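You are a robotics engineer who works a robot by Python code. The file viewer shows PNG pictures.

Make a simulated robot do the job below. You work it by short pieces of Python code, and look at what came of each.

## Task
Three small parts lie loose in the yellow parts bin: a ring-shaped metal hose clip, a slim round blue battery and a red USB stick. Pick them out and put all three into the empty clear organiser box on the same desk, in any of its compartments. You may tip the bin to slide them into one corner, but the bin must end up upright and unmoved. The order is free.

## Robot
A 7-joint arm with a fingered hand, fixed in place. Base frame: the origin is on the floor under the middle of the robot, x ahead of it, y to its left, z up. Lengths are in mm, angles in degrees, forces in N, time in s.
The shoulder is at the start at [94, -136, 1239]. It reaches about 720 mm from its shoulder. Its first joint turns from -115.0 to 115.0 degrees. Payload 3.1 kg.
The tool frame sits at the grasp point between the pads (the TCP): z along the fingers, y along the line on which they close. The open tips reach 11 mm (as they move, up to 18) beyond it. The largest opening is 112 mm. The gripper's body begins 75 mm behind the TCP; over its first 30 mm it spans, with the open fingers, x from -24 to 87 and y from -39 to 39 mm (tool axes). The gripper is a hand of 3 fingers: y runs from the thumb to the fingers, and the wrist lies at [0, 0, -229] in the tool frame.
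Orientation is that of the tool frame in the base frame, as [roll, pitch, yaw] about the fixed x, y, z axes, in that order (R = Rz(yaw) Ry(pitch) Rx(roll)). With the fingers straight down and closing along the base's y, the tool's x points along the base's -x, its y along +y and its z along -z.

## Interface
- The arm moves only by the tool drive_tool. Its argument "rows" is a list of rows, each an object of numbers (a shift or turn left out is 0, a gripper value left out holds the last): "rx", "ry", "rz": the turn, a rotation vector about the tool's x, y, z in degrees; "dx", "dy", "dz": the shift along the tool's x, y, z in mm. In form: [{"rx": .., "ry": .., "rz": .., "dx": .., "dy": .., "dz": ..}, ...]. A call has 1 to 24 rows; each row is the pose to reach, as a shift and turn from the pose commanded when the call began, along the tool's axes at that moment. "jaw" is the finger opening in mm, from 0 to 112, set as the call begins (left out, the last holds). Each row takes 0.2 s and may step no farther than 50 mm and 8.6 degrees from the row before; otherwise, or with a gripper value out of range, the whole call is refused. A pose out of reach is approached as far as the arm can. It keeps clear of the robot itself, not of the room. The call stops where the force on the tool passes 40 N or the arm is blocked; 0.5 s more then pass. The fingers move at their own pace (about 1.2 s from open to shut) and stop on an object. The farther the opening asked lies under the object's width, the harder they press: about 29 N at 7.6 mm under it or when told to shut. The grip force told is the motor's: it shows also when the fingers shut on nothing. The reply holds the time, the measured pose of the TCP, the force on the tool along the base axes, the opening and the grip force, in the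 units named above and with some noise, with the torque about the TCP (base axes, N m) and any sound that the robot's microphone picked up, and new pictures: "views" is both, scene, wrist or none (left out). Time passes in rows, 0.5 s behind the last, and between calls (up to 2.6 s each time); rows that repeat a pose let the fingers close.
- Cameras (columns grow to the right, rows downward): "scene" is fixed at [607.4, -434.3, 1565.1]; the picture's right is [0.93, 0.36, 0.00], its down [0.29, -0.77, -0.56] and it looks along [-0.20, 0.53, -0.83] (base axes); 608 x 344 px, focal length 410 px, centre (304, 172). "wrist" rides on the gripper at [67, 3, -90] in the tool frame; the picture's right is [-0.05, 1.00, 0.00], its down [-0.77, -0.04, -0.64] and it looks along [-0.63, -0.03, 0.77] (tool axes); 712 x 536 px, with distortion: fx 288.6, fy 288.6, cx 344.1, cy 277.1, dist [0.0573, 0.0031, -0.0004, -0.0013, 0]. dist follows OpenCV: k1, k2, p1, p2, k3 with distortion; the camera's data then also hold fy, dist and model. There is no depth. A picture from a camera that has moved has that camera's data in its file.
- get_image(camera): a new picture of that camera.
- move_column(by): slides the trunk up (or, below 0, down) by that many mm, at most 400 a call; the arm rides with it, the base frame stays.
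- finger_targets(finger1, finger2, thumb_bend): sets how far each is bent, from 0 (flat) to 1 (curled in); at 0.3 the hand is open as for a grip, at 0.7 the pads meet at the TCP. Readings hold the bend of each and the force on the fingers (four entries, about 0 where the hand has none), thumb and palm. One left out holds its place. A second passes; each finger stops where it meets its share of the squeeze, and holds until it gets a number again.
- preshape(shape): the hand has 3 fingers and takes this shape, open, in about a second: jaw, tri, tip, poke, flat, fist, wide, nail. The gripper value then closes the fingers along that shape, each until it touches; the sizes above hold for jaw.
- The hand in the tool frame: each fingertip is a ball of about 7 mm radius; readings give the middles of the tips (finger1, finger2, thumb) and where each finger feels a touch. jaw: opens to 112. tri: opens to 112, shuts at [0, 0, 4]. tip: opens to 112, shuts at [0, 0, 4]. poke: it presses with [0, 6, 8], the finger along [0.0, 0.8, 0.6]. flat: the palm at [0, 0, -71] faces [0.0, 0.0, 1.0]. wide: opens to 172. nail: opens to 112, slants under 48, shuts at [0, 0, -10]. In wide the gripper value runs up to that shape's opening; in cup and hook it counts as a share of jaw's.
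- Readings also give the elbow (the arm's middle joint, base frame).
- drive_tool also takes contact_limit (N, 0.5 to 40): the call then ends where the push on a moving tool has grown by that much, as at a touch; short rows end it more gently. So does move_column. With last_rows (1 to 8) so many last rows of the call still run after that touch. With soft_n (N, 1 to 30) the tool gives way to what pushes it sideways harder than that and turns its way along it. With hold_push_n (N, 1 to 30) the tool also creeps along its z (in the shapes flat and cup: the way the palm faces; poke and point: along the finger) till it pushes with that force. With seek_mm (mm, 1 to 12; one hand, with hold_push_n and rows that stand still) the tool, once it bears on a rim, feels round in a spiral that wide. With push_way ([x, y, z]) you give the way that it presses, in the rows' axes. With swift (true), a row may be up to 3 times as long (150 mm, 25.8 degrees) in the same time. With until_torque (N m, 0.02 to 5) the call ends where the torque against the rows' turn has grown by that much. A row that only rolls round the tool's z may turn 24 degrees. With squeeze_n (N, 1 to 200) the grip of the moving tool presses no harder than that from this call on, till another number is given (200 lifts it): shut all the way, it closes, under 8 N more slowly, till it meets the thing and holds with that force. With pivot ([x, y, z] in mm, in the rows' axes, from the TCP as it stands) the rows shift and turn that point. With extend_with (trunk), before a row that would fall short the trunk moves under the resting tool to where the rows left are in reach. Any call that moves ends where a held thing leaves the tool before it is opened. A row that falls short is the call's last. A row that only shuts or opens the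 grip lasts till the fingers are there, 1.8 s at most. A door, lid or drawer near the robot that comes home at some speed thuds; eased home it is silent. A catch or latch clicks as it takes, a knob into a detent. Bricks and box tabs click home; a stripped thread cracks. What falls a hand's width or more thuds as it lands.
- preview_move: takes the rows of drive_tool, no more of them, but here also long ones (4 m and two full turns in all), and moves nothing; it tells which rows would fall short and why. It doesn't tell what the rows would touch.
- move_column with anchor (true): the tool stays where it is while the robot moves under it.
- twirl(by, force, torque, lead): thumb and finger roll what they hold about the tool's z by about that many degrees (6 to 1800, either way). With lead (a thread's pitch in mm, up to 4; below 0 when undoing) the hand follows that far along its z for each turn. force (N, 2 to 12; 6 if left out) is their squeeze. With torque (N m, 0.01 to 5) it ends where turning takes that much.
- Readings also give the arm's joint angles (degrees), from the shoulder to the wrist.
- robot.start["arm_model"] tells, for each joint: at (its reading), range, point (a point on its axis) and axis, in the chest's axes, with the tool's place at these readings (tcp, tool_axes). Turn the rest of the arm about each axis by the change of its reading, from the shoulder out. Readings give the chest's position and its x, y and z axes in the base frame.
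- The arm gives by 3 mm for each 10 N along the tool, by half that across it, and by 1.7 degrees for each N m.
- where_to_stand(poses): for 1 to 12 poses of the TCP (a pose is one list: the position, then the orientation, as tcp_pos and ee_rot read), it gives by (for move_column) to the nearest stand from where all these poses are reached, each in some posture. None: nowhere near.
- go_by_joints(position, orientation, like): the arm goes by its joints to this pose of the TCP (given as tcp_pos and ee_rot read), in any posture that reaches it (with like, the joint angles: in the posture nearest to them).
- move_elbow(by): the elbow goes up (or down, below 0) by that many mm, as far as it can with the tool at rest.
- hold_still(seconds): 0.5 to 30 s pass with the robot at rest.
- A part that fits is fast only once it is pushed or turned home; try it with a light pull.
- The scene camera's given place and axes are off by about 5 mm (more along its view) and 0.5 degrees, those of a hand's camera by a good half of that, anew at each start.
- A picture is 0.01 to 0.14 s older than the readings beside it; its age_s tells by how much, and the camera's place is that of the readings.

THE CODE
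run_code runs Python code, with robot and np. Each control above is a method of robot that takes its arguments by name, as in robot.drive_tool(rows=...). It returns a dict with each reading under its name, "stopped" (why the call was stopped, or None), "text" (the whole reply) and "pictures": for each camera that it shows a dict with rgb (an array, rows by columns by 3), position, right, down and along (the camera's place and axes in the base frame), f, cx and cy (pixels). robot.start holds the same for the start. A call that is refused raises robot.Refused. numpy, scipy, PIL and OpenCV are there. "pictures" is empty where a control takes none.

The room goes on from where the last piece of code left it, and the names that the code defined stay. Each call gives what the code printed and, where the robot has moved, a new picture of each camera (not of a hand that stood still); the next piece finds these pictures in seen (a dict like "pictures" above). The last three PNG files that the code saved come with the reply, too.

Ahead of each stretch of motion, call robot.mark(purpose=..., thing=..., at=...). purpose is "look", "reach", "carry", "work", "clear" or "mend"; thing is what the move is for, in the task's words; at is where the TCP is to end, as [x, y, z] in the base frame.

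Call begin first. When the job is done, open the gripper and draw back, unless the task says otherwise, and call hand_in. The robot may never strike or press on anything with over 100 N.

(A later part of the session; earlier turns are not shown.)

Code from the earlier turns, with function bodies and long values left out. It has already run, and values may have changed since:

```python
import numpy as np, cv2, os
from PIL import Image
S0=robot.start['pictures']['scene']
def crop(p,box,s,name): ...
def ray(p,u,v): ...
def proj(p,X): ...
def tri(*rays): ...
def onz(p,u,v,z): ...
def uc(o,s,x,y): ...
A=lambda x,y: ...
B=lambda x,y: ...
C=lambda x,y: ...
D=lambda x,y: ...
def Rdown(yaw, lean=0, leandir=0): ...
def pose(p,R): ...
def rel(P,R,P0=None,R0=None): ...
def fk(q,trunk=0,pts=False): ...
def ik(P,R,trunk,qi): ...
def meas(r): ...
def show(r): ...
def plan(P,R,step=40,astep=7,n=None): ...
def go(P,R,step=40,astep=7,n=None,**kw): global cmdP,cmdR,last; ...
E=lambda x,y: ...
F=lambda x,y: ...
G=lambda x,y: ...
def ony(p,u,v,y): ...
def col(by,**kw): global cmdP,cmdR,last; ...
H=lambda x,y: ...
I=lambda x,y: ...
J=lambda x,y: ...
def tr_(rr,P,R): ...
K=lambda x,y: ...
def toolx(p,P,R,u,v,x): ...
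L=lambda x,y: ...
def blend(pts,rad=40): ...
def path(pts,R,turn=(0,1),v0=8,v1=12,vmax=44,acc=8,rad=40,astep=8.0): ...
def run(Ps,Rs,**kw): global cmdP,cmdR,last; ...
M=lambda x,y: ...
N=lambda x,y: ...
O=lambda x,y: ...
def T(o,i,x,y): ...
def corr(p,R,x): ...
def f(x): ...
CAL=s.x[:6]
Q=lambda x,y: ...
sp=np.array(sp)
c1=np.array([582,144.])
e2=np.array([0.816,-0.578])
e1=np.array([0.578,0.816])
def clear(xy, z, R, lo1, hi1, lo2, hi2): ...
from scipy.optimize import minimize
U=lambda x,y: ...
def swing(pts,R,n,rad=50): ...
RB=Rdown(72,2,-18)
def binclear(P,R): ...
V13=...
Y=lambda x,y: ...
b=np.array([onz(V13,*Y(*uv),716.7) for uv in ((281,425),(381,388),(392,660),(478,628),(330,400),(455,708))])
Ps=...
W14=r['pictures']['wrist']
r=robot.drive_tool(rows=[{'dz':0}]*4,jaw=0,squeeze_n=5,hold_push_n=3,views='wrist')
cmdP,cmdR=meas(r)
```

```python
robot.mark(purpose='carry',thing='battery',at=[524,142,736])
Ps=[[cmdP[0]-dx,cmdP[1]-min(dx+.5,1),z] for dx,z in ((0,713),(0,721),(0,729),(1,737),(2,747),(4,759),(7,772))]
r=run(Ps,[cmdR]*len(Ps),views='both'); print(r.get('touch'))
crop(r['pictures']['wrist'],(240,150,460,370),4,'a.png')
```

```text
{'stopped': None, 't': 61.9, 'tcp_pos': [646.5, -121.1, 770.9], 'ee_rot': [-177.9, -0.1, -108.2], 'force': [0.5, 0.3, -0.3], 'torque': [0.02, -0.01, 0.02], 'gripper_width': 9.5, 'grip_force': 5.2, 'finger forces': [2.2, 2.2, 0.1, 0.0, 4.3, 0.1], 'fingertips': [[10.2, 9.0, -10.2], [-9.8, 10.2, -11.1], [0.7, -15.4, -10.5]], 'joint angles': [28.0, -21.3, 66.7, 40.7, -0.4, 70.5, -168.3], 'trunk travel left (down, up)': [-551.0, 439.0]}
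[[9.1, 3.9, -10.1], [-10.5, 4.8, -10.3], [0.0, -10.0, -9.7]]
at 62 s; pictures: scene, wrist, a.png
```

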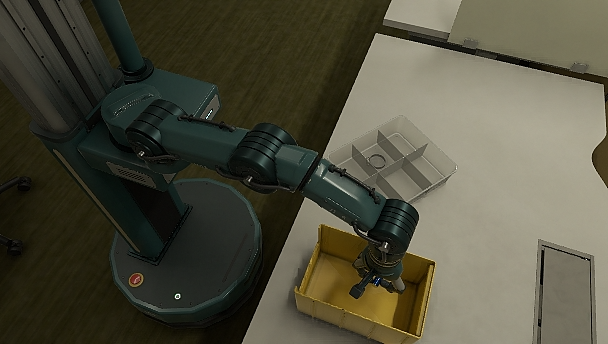

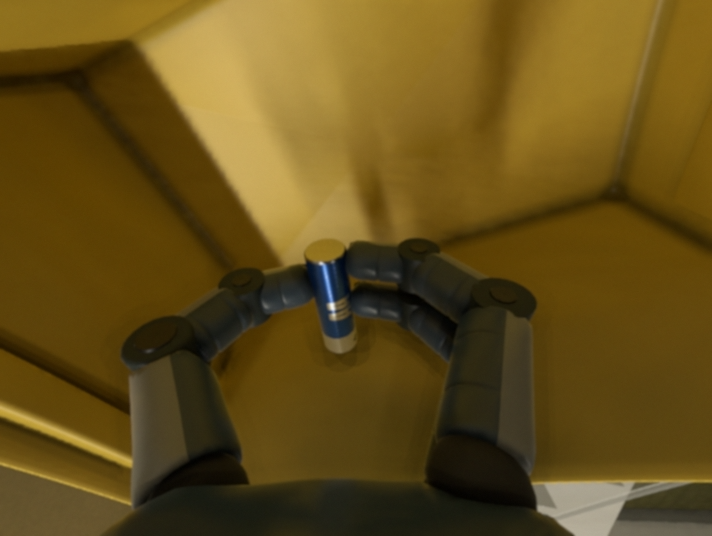

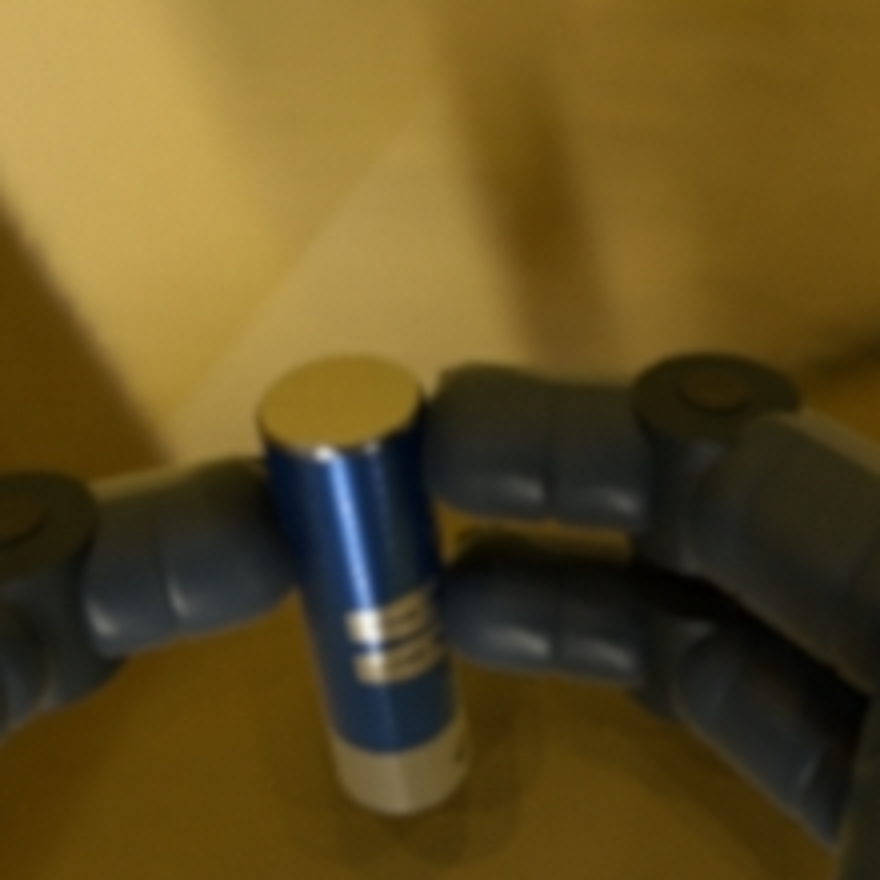

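```python
W15=r['pictures']['wrist']; P15,R15=meas(r); V15=corr(W15,R15,CAL)
def toolz(p,P,R,u,v,z):
    o,d=tr_(ray(p,u,v),P,R); return o+d*(z-o[2])/d[2]
Z=lambda x,y:uc((240,150),4,x,y)
print(toolz(V15,P15,R15,*Z(340,403),-10),toolz(V15,P15,R15,*Z(403,765),-10))
sp0=sp.copy()
bat=[(x,-2.7+7.2*np.cos(a),-10+7.2*np.sin(a),0) for x in (11,-14,-39) for a in np.linspace(0,2*np.pi,8,endpoint=False)]
sp=np.vstack([sp0,bat])
N2=((-77,-69,762),(0.5,0.5,757),(-100,-91,762),(-1.5,-1.5,757)); M2=((2,2,757),(84,84,757),(0,0,757),(100,91,762))
for nm,Cc,x0,yaws in (('N2',N2,[520,141],(20,30,40,55,70,80,85,90)),('M2',M2,[646,150],(15,25,40,55,70,80,85,90,95))):
  for yaw in yaws:
    o=[]
    for z in (732,736,740,744):
        s=minimize(lambda xy:-clear(xy,z,Rdown(yaw),*Cc),x0,method='Nelder-Mead',options=dict(initial_simplex=np.array([x0,np.add(x0,[3,0]),np.add(x0,[0,-3])],float))); o.append((z,round(float(-s.fun),1),s.x.round(0).tolist()))
    print(nm,yaw,o)
```

```text
[ 14.69  -2.75 -10.  ] [-34.19  -0.1  -10.  ]
N2 20 [(732, 1.7, [520.0, 137.0]), (736, 3.1, [519.0, 138.0]), (740, 4.4, [519.0, 138.0]), (744, 5.8, [519.0, 138.0])]
N2 30 [(732, -0.3, [521.0, 140.0]), (736, 1.6, [519.0, 138.0]), (740, 3.5, [517.0, 135.0]), (744, 5.5, [518.0, 136.0])]
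N2 40 [(732, -1.6, [519.0, 140.0]), (736, 0.3, [519.0, 139.0]), (740, 2.2, [516.0, 136.0]), (744, 4.2, [516.0, 135.0])]
N2 55 [(732, -1.8, [518.0, 139.0]), (736, 0.2, [518.0, 140.0]), (740, 2.2, [515.0, 136.0]), (744, 4.2, [516.0, 137.0])]
N2 70 [(732, -1.6, [520.0, 140.0]), (736, 0.3, [519.0, 138.0]), (740, 2.3, [517.0, 137.0]), (744, 4.3, [516.0, 136.0])]
N2 80 [(732, -0.1, [520.0, 139.0]), (736, 1.4, [520.0, 139.0]), (740, 2.0, [519.0, 138.0]), (744, 2.6, [519.0, 138.0])]
N2 85 [(732, -0.2, [521.0, 140.0]), (736, 0.5, [520.0, 141.0]), (740, 1.1, [520.0, 140.0]), (744, 1.8, [520.0, 139.0])]
N2 90 [(732, -1.0, [523.0, 142.0]), (736, -0.2, [522.0, 141.0]), (740, 0.5, [522.0, 140.0]), (744, 1.3, [520.0, 141.0])]
M2 15 [(732, 2.2, [645.0, 148.0]), (736, 3.7, [646.0, 147.0]), (740, 5.2, [646.0, 148.0]), (744, 6.7, [645.0, 148.0])]
M2 25 [(732, 1.8, [647.0, 149.0]), (736, 3.6, [647.0, 148.0]), (740, 5.4, [647.0, 148.0]), (744, 7.3, [646.0, 147.0])]
M2 40 [(732, -1.0, [644.0, 147.0]), (736, 1.1, [645.0, 148.0]), (740, 3.2, [646.0, 149.0]), (744, 5.1, [644.0, 146.0])]
M2 55 [(732, -1.1, [644.0, 148.0]), (736, 1.0, [643.0, 148.0]), (740, 3.1, [643.0, 147.0]), (744, 5.1, [642.0, 146.0])]
M2 70 [(732, -0.9, [645.0, 147.0]), (736, 1.1, [646.0, 148.0]), (740, 3.2, [644.0, 147.0]), (744, 5.1, [643.0, 145.0])]
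M2 80 [(732, 0.7, [646.0, 148.0]), (736, 2.7, [646.0, 148.0]), (740, 4.5, [646.0, 147.0]), (744, 5.5, [645.0, 147.0])]
M2 85 [(732, 2.0, [648.0, 149.0]), (736, 3.5, [648.0, 149.0]), (740, 4.2, [646.0, 149.0]), (744, 4.8, [646.0, 148.0])]
M2 90 [(732, 2.1, [649.0, 151.0]), (736, 2.9, [649.0, 150.0]), (740, 3.6, [647.0, 150.0]), (744, 4.4, [647.0, 150.0])]
M2 95 [(732, 1.7, [650.0, 153.0]), (736, 2.5, [650.0, 152.0]), (740, 3.3, [649.0, 151.0]), (744, 4.1, [648.0, 151.0])]
at 62 s; pictures: none, as the robot has not moved
```

```python
sp=np.vstack([sp0,[(x,-2.75-(x-14.7)*0.054+7.2*np.cos(a),-10+7.2*np.sin(a),0) for x in (15,-10,-35.5) for a in np.linspace(0,2*np.pi,8,endpoint=False)]])
RP=Rdown(85,2,-5)
s=minimize(lambda xy:-clear(xy,734,RP,*M2),[648,149],method='Nelder-Mead',options=dict(initial_simplex=np.array([[648,149],[651,149],[648,146]],float))); print(s.x,-s.fun); XY=s.x
Ps,Rs=path([[622,-122,860],[626,20,860],[XY[0],XY[1],780]],RP,turn=(0.35,1),v0=14,v1=10,vmax=34,rad=30)
print(len(Ps),[round(float(binclear(P,R))) for P,R in zip(Ps,Rs)])
pv=robot.preview_move(rows=[rel(P,R) for P,R in zip(Ps,Rs)]+[rel([XY[0],XY[1],732],RP)])['text']; print(pv)
if 'every row' in pv and len(Ps)<=24:
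    r=run(Ps,Rs,views='both')
    W16=r['pictures']['wrist']; P16,R16=meas(r); V16=corr(W16,R16,CAL)
    im=cv2.resize(W16['rgb'].copy(),None,fx=2,fy=2,interpolation=cv2.INTER_CUBIC)
    for a,b,z in [(1,-1,756),(85,-1,756),(1,98,755),(85,98,755),(85,-1,709),(85,90,709)]:
        uv=proj(V16,np.r_[c1+a*e1+b*e2,z])[0]*2+.5; cv2.circle(im,tuple(int(x) for x in uv),4,(255,0,0),-1)
    Image.fromarray(im).save('a.png')
```

```text
[650.68 150.09] 2.8701978106895165
15 [13, 16, 22, 33, 32, 35, 56, 71, 60, 47, 36, 28, 23, 22, 20]
every row is in reach
fingertips at the last pose, as now bent (base frame): [[641.0, 140.0, 740.0], [642.0, 160.0, 740.0], [666.0, 148.0, 742.0]]
{'stopped': None, 't': 65.9, 'tcp_pos': [650.4, 150.6, 777.1], 'ee_rot': [-177.6, -0.1, -95.3], 'force': [0.7, 0.6, 0.1], 'torque': [0.03, 0.01, -0.02], 'gripper_width': 9.5, 'grip_force': 5.5, 'finger forces': [2.1, 2.0, 0.1, 0.1, 4.1, 0.0], 'fingertips': [[10.2, 9.0, -10.2], [-9.8, 10.2, -11.1], [0.7, -15.4, -10.5]], 'joint angles': [-0.9, -17.6, 71.3, 29.4, -0.9, 77.1, -156.0], 'trunk travel left (down, up)': [-551.0, 439.0]}
at 66 s; pictures: scene, wrist, a.png
```

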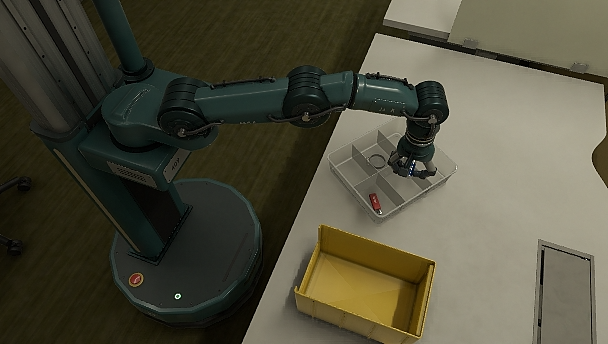

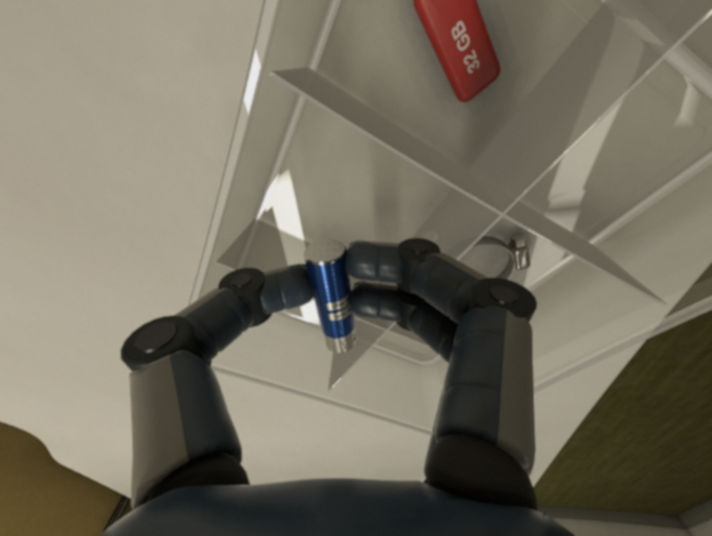

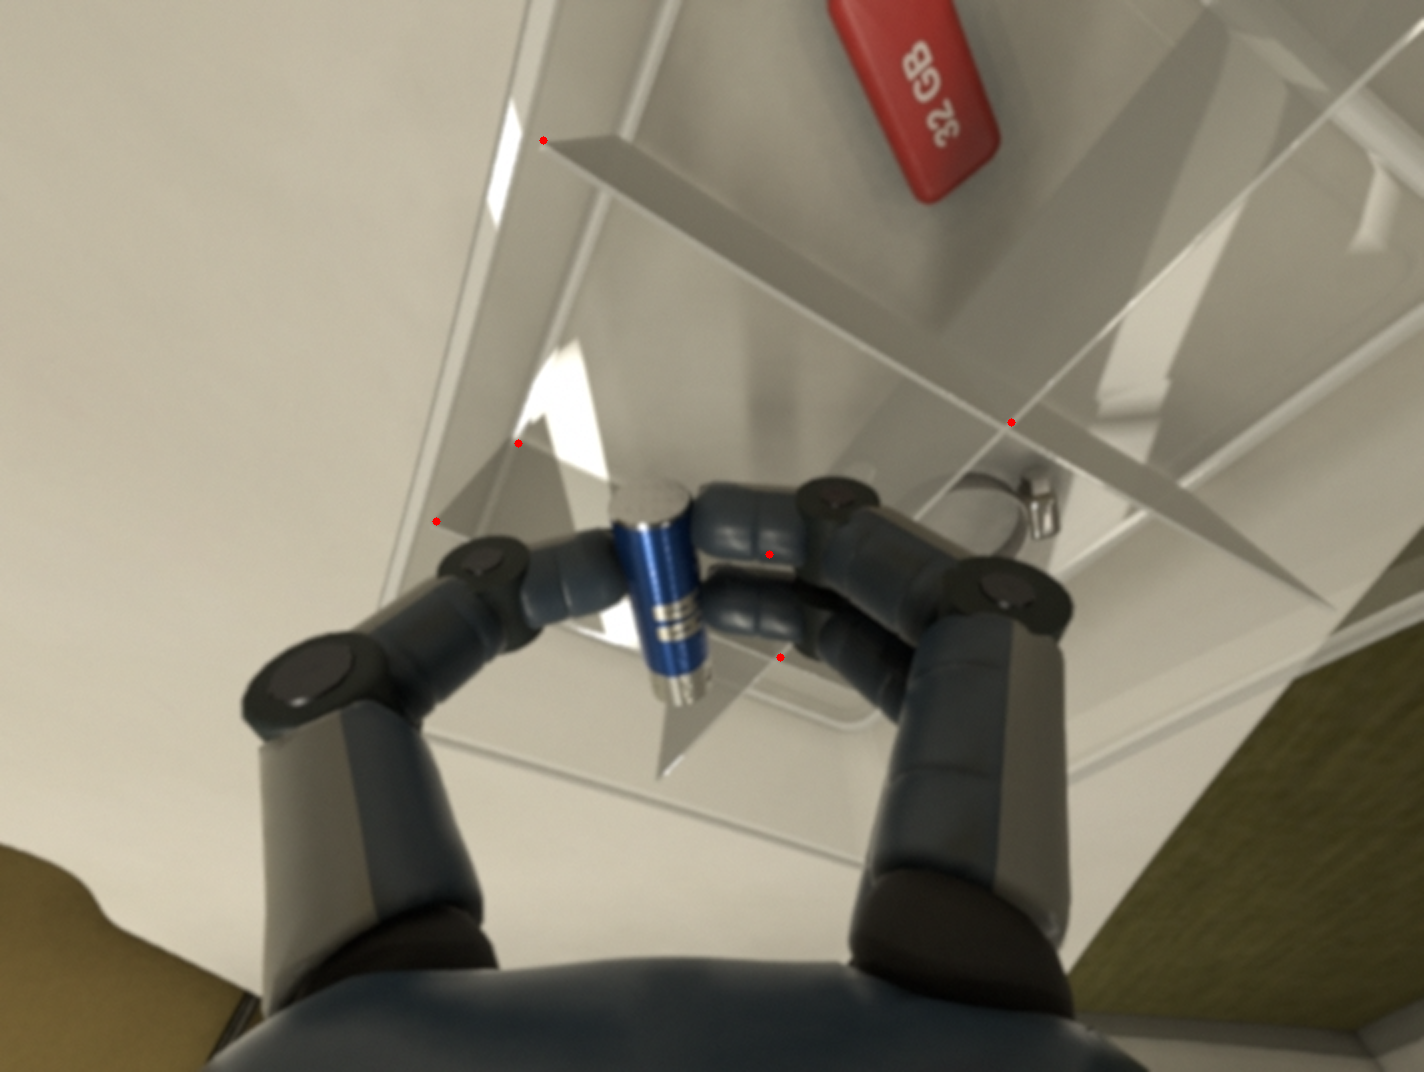

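```python
Ps=[[XY[0]-0.3,XY[1],z] for z in (769,758,748,742,738,735)]
r=run(Ps,[cmdR]*len(Ps),contact_limit=2,views='wrist')
```

```text
{'stopped': None, 't': 68.3, 'tcp_pos': [652.4, 148.2, 733.7], 'ee_rot': [-177.6, -0.1, -95.3], 'force': [0.2, 0.0, 0.1], 'torque': [0.01, 0.0, 0.02], 'gripper_width': 9.5, 'grip_force': 4.9, 'finger forces': [2.2, 2.1, 0.1, 0.1, 4.2, 0.0], 'fingertips': [[10.2, 9.0, -10.2], [-9.8, 10.2, -11.1], [0.7, -15.4, -10.5]], 'joint angles': [-0.6, -17.8, 76.3, 30.3, -1.0, 71.2, -156.0], 'trunk travel left (down, up)': [-551.0, 439.0]}
at 68 s; pictures: scene, wrist
```

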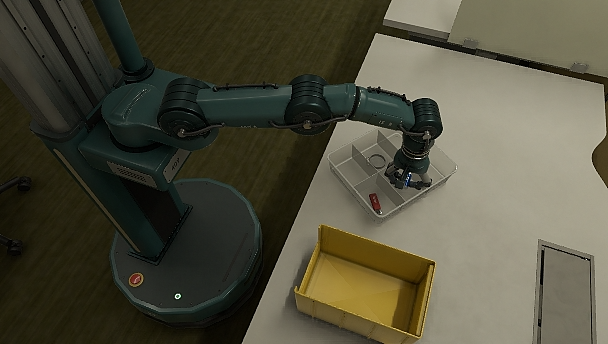

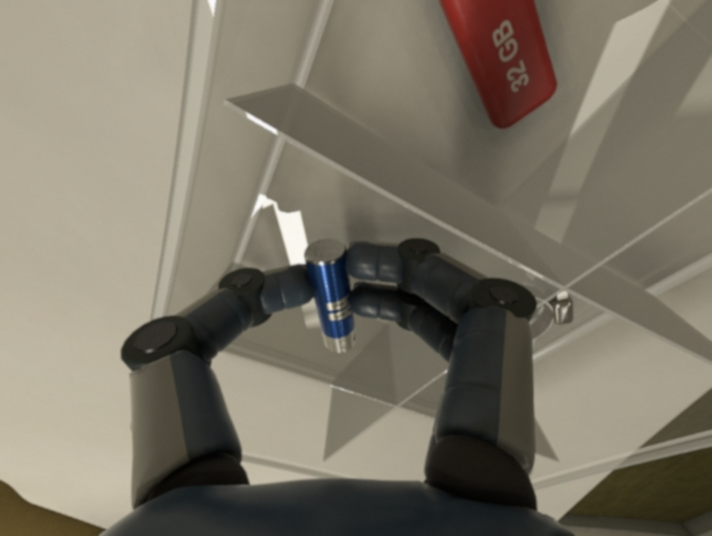

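```python
robot.mark(purpose='clear',thing='battery',at=[540,140,890])
Ps=[[cmdP[0]-dx,cmdP[1],z] for dx,z in ((0,735),(0,735),(0,735),(0,741),(1,754),(3,771),(8,790))]
r=run(Ps,[cmdR]*len(Ps),jaw=20,views='both')
```

```text
{'stopped': None, 't': 71.0, 'tcp_pos': [642.4, 148.8, 787.1], 'ee_rot': [-177.6, -0.1, -95.3], 'force': [-0.2, -1.1, 0.6], 'torque': [0.01, -0.01, -0.01], 'gripper_width': 19.0, 'grip_force': 0.1, 'finger forces': [0.0, 0.0, 0.0, 0.0, 0.0, 0.0], 'fingertips': [[10.9, 16.9, -8.7], [-9.2, 16.7, -9.3], [0.1, -18.1, -10.9]], 'joint angles': [4.9, -25.2, 68.5, 32.7, -1.1, 76.5, -154.1], 'trunk travel left (down, up)': [-551.0, 439.0]}
at 71 s; pictures: scene, wrist
```

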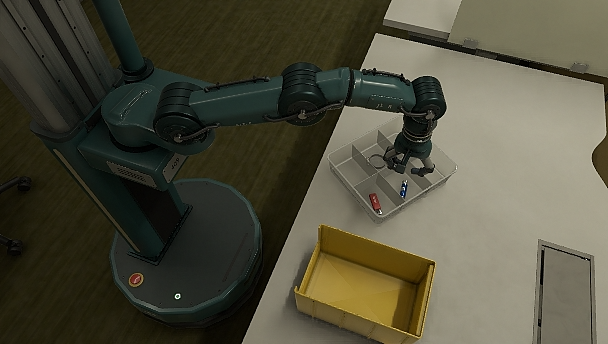

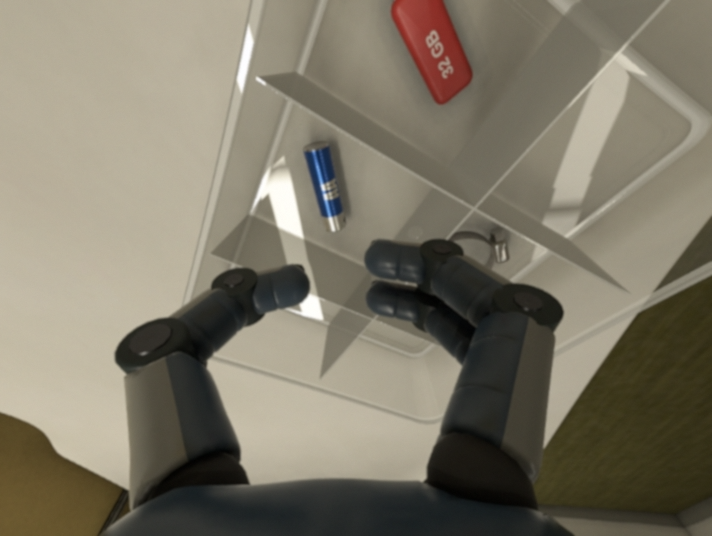

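```python
r=go([540,140,900],cmdR,step=36,jaw=112,views='both')
SE=r['pictures']['scene']
im=Image.new('RGB',(1520,976))
for i,p in enumerate((S0,SE)): im.paste(Image.fromarray(p['rgb']).crop((280,100,470,344)).resize((760,976),Image.BICUBIC),(760*i,0))
im.save('a.png')
g=lambda p,b:cv2.cvtColor(p['rgb'],cv2.COLOR_RGB2GRAY)[b[1]:b[3],b[0]:b[2]].astype(np.float32)
for n,b in (('bin front',(288,262,322,322)),('bin back',(405,250,445,343)),('box corner',(425,158,465,195)),('desk hatch',(530,232,600,300))):
    w=np.eye(2,3,dtype=np.float32); cc,w=cv2.findTransformECC(g(S0,b),g(SE,b),w,cv2.MOTION_TRANSLATION); print(n,round(cc,3),w[:,2],'px')
```

```text
{'stopped': None, 't': 72.5, 'tcp_pos': [538.7, 140.1, 898.5], 'ee_rot': [-177.6, -0.1, -95.3], 'force': [-0.6, 1.3, -0.3], 'torque': [0.0, 0.0, 0.06], 'gripper_width': 111.1, 'grip_force': 0.1, 'finger forces': [0.1, 0.0, 0.0, 0.1, 0.0, 0.1], 'fingertips': [[10.5, 62.4, 4.3], [-9.9, 62.6, 4.1], [-0.4, -64.1, 3.9]], 'joint angles': [27.6, -58.4, 37.7, 63.6, -1.5, 76.6, -143.5], 'trunk travel left (down, up)': [-551.0, 439.0]}
bin front 0.997 [ 0.06 -0.02] px
bin back 1.0 [ 0.   -0.01] px
box corner 0.928 [ 0.06 -0.02] px
desk hatch 1.0 [0.01 0.  ] px
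at 73 s; pictures: scene, wrist, a.png
```

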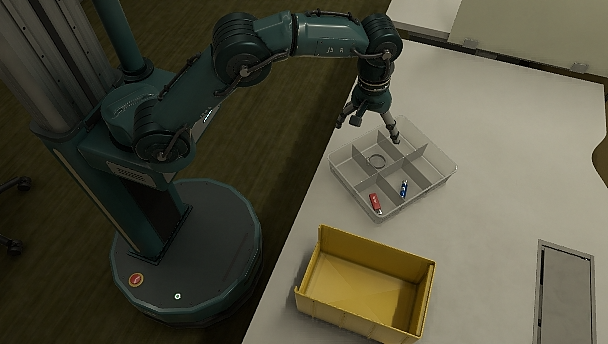

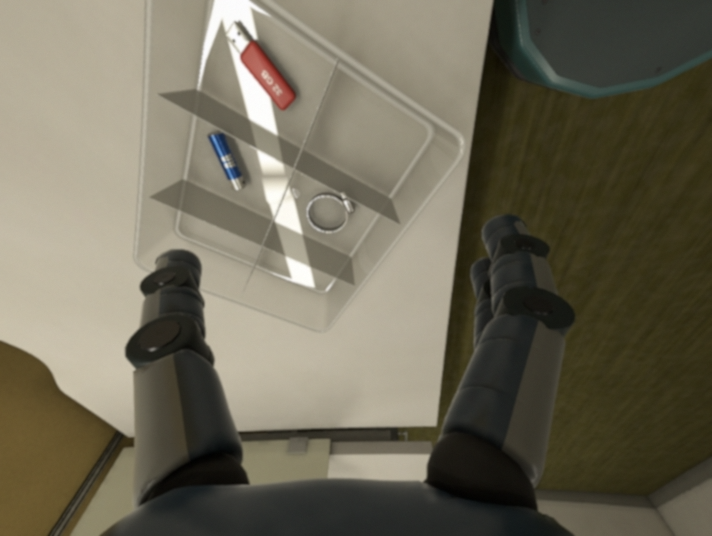

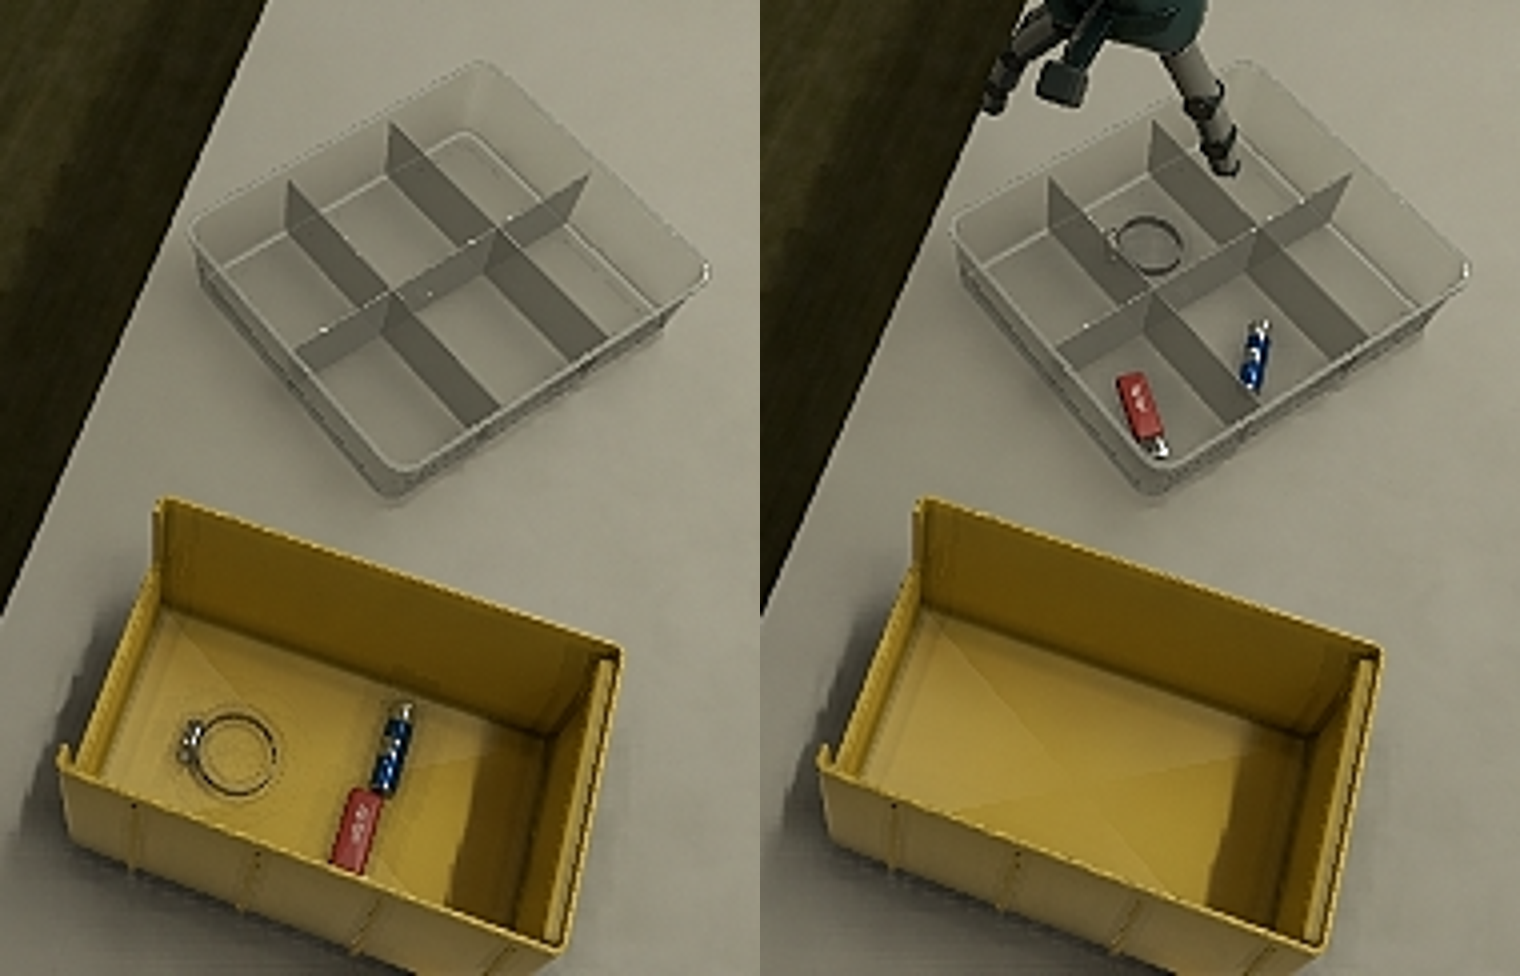

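Request:
hand_in()

```text
Handed in.
```

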